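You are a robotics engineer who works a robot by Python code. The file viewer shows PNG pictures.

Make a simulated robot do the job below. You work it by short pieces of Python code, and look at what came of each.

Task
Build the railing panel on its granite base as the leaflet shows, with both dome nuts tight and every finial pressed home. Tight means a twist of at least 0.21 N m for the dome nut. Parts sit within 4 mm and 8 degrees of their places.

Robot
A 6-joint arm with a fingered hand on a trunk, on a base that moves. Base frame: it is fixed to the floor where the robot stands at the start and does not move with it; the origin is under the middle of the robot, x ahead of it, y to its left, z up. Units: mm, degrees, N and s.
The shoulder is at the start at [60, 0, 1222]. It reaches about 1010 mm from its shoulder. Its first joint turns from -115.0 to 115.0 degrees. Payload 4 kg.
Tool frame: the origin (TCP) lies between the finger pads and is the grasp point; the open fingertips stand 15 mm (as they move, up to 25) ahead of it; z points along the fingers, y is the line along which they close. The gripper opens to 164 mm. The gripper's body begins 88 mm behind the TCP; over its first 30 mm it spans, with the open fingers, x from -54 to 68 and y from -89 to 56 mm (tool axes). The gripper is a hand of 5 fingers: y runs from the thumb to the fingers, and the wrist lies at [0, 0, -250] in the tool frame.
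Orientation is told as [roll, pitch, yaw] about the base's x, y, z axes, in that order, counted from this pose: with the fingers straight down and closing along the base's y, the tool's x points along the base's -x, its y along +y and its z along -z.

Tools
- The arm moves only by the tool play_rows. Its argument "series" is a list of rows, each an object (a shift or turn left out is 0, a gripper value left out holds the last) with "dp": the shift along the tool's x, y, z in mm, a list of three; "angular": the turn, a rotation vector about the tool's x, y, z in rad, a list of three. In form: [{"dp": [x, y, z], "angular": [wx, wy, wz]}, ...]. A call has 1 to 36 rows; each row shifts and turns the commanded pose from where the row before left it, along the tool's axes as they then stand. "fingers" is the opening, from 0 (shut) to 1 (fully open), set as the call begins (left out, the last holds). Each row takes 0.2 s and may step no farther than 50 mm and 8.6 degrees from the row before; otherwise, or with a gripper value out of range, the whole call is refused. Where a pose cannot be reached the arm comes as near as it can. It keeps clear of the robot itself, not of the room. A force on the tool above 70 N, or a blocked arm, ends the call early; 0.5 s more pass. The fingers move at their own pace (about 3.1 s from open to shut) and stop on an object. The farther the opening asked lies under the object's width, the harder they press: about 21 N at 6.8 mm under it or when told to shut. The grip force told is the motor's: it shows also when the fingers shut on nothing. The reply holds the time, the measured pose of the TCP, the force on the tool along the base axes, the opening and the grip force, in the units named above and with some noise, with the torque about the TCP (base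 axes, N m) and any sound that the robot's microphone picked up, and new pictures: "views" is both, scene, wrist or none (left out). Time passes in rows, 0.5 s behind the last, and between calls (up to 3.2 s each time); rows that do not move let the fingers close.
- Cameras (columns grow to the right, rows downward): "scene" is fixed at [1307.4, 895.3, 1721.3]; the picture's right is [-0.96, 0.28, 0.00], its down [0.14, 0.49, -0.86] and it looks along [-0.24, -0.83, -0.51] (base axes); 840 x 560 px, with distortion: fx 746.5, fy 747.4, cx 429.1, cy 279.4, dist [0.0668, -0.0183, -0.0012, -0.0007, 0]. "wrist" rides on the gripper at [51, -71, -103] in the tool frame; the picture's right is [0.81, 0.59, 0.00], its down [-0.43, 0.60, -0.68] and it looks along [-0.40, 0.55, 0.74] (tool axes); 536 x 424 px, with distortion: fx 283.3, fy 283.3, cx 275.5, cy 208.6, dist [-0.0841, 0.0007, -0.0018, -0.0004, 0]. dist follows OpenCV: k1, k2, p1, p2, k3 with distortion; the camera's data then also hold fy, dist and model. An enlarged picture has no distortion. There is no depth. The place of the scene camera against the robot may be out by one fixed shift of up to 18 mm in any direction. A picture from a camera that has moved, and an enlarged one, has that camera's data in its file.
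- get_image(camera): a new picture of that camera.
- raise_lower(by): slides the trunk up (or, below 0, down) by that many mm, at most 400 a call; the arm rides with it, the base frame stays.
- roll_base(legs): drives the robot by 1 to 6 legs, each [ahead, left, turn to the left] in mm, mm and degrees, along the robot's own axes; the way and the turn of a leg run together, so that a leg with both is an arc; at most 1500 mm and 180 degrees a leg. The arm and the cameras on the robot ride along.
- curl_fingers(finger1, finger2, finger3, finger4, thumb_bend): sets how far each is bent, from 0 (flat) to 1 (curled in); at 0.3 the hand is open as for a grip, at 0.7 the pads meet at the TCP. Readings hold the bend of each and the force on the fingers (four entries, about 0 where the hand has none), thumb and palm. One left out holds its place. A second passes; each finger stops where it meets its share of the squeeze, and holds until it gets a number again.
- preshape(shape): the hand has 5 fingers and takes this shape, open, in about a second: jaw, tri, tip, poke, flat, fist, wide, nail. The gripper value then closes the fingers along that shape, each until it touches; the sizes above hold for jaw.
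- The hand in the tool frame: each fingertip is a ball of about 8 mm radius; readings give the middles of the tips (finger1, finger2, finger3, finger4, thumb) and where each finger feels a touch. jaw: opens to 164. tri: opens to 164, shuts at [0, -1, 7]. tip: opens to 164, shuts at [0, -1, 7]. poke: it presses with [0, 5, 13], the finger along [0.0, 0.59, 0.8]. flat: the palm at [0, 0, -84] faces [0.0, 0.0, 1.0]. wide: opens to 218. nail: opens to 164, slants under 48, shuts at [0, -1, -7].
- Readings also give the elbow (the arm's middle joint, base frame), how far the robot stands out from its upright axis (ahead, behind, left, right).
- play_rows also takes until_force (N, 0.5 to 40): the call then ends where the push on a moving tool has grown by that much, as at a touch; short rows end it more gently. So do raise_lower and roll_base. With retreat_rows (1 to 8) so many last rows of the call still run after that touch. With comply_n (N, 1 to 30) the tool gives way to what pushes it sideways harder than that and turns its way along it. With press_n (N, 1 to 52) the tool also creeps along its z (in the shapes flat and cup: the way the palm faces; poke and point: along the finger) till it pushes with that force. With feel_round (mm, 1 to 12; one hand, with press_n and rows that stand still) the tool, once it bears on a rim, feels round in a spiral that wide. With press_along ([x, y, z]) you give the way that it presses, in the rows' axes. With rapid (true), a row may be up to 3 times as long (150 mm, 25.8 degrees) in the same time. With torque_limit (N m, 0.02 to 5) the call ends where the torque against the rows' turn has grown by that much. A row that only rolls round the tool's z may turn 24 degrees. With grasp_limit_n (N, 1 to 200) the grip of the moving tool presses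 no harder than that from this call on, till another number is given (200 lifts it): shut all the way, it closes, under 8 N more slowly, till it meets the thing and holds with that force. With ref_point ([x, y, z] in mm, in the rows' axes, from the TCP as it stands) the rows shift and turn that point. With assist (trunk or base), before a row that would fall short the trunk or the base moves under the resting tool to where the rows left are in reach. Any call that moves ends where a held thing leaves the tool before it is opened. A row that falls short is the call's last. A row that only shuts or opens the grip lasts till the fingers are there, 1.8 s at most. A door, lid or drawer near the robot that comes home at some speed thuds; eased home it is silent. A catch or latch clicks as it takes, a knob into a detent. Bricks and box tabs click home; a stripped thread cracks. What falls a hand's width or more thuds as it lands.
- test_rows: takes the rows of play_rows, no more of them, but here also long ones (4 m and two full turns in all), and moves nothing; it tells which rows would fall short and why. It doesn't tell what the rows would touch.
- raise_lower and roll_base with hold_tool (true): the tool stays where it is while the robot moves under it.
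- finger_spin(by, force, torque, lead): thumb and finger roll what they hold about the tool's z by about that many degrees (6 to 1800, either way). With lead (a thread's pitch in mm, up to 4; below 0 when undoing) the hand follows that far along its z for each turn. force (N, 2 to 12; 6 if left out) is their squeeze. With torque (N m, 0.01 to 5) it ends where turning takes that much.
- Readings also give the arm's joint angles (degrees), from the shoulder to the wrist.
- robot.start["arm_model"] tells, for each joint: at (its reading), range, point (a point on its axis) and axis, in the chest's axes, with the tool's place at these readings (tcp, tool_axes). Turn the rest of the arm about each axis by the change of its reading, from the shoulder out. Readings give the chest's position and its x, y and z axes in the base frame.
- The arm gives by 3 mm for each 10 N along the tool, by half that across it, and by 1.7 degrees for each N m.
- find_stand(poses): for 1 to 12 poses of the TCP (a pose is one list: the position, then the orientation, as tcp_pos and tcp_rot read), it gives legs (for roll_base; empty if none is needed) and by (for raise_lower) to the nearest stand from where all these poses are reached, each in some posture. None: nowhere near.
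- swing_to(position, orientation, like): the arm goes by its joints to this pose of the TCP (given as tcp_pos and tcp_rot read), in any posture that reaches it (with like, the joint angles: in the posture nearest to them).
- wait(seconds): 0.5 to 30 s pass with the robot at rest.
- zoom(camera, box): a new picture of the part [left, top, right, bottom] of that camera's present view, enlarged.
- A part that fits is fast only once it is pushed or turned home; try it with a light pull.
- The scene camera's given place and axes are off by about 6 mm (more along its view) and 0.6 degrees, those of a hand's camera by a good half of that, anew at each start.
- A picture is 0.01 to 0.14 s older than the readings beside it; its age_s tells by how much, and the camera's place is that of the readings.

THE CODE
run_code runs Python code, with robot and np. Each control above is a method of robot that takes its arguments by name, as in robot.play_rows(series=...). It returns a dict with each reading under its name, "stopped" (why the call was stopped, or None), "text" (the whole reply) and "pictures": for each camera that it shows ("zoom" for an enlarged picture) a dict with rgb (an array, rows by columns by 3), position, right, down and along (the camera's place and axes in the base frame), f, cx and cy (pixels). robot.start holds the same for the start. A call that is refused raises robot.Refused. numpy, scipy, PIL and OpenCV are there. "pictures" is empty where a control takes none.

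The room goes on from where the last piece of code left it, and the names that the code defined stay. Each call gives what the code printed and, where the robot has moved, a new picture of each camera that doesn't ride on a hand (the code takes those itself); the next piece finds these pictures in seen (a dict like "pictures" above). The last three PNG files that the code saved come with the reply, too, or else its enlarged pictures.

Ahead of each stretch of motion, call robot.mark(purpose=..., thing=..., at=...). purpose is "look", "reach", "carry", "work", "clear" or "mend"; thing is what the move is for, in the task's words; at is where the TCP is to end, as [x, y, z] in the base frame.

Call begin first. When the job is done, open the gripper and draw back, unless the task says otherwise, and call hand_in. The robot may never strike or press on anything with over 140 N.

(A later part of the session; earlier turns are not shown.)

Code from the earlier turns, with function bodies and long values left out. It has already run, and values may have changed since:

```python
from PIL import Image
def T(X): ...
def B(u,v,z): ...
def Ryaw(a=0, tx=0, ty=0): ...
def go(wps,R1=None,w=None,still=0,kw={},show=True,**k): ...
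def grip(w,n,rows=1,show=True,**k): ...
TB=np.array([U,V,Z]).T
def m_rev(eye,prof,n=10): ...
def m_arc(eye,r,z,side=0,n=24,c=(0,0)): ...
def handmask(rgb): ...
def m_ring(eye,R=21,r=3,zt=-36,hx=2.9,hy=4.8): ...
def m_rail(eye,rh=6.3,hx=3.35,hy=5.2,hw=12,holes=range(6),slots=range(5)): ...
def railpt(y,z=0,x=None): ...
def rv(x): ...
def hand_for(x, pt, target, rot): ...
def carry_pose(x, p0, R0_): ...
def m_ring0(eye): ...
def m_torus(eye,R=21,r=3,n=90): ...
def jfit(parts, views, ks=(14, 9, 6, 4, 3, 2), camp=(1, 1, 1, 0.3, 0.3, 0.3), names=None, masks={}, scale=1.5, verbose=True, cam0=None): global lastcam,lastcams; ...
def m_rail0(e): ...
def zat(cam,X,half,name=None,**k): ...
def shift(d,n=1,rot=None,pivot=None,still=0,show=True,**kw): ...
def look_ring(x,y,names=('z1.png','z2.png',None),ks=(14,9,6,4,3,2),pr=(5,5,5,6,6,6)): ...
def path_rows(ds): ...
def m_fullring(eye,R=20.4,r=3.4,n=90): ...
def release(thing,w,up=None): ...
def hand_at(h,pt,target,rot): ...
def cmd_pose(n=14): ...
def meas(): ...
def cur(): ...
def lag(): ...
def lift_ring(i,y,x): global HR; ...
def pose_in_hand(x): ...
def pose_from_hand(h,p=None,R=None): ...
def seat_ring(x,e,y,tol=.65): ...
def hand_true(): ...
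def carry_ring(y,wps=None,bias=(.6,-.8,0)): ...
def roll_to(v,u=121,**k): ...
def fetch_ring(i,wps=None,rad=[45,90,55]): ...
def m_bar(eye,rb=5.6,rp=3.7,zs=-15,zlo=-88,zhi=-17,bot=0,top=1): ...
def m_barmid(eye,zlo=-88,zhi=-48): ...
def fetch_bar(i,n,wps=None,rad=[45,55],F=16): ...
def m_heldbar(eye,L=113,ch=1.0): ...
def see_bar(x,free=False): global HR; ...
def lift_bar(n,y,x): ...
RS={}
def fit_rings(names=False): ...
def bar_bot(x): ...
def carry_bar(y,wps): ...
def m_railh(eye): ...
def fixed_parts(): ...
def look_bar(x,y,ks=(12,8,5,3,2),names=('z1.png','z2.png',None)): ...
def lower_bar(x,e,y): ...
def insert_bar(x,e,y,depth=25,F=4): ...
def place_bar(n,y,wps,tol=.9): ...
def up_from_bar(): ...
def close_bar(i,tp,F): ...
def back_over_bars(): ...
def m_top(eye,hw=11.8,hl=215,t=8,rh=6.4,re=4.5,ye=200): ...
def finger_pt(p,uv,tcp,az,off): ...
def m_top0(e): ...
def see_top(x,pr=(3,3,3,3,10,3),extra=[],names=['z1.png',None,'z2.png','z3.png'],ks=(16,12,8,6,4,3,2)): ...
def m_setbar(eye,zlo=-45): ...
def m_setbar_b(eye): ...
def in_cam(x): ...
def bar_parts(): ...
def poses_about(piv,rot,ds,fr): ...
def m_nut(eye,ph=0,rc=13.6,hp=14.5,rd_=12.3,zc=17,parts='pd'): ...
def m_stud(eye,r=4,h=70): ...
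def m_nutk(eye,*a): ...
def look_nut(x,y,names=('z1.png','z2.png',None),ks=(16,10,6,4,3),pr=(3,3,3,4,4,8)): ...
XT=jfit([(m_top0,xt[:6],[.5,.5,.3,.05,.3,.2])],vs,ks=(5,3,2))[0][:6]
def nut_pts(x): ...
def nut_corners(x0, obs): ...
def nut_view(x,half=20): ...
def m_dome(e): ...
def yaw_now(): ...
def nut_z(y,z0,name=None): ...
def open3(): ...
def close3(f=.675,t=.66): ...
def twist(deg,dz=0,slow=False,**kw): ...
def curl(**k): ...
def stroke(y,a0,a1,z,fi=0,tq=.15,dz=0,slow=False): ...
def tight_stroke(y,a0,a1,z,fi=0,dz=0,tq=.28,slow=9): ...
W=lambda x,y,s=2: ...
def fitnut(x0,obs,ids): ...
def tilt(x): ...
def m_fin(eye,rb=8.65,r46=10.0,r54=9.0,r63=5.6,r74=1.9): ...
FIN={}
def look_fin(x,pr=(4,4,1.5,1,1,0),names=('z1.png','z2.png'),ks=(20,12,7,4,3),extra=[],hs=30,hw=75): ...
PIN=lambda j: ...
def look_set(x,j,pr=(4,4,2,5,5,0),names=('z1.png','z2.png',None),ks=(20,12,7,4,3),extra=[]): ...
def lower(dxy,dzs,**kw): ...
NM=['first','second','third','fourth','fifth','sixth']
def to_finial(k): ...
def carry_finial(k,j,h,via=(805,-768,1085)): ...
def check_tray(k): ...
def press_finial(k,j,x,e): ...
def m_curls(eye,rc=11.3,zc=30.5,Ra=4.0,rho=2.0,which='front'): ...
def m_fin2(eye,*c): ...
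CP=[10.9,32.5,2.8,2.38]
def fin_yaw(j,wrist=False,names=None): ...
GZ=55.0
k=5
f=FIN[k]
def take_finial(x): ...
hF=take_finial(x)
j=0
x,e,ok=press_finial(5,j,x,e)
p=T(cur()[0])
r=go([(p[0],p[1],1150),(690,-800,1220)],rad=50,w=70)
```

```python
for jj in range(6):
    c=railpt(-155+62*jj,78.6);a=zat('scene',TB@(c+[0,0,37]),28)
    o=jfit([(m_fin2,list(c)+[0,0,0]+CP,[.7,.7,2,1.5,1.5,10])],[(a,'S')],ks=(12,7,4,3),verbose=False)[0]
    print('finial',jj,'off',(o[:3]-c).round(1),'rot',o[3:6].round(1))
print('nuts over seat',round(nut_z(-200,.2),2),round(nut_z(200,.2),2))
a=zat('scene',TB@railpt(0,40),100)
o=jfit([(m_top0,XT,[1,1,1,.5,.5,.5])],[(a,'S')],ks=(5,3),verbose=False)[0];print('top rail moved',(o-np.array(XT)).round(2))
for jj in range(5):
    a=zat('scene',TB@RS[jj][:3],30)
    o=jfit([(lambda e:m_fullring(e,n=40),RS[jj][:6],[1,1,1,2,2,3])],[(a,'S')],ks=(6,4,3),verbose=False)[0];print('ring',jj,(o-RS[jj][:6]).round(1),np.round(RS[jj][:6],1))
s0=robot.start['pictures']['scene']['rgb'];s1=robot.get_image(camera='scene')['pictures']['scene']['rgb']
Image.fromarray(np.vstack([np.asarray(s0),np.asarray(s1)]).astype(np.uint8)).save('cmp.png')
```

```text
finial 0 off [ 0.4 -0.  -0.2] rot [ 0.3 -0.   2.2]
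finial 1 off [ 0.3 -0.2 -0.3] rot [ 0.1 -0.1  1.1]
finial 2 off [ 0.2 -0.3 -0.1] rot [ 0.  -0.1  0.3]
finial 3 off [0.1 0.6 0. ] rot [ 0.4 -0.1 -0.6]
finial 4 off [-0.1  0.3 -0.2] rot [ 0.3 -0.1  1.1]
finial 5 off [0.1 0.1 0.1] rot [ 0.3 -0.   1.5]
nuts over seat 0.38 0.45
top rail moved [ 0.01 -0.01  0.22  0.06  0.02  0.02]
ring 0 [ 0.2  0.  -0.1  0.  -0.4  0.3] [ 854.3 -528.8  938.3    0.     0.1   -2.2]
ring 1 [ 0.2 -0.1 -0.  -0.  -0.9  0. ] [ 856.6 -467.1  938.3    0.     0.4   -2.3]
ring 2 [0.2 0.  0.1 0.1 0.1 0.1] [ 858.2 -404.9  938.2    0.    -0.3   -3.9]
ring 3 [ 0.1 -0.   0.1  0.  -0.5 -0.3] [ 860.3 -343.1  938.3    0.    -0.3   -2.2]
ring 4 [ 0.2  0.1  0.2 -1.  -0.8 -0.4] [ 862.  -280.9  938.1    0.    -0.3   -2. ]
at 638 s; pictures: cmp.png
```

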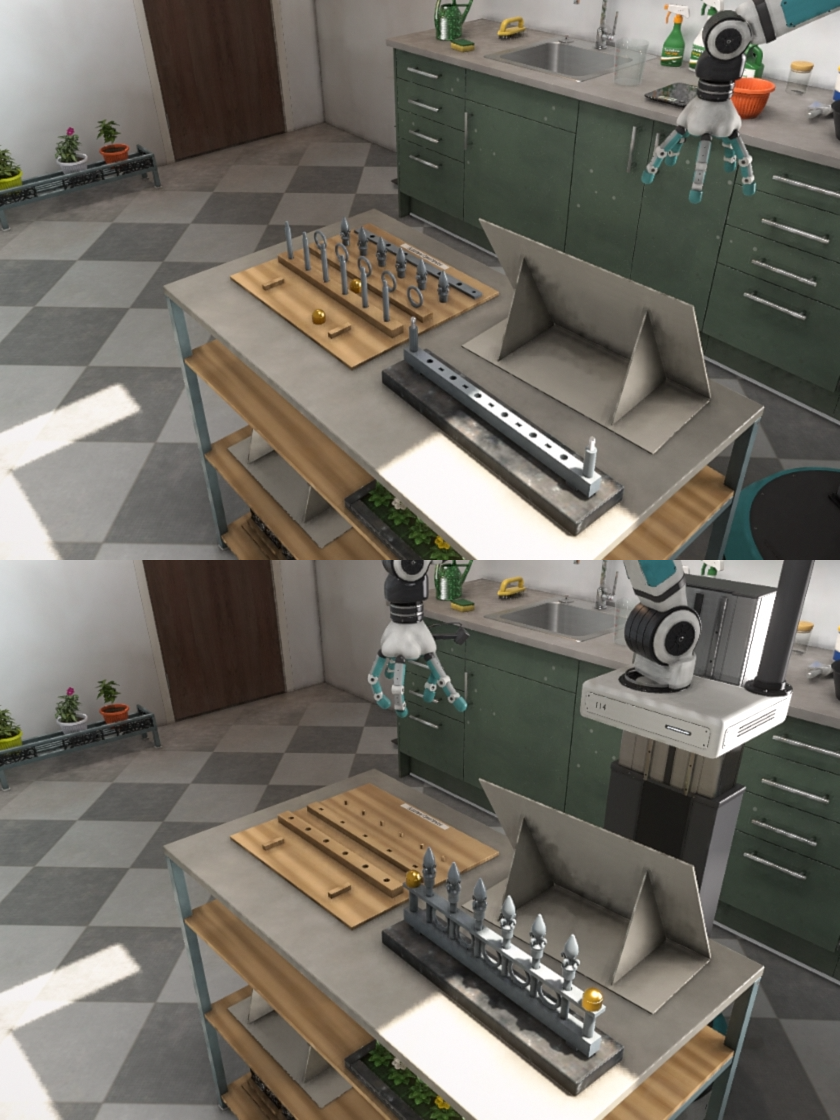

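Request:
hand_in()

```text
Handed in.
```

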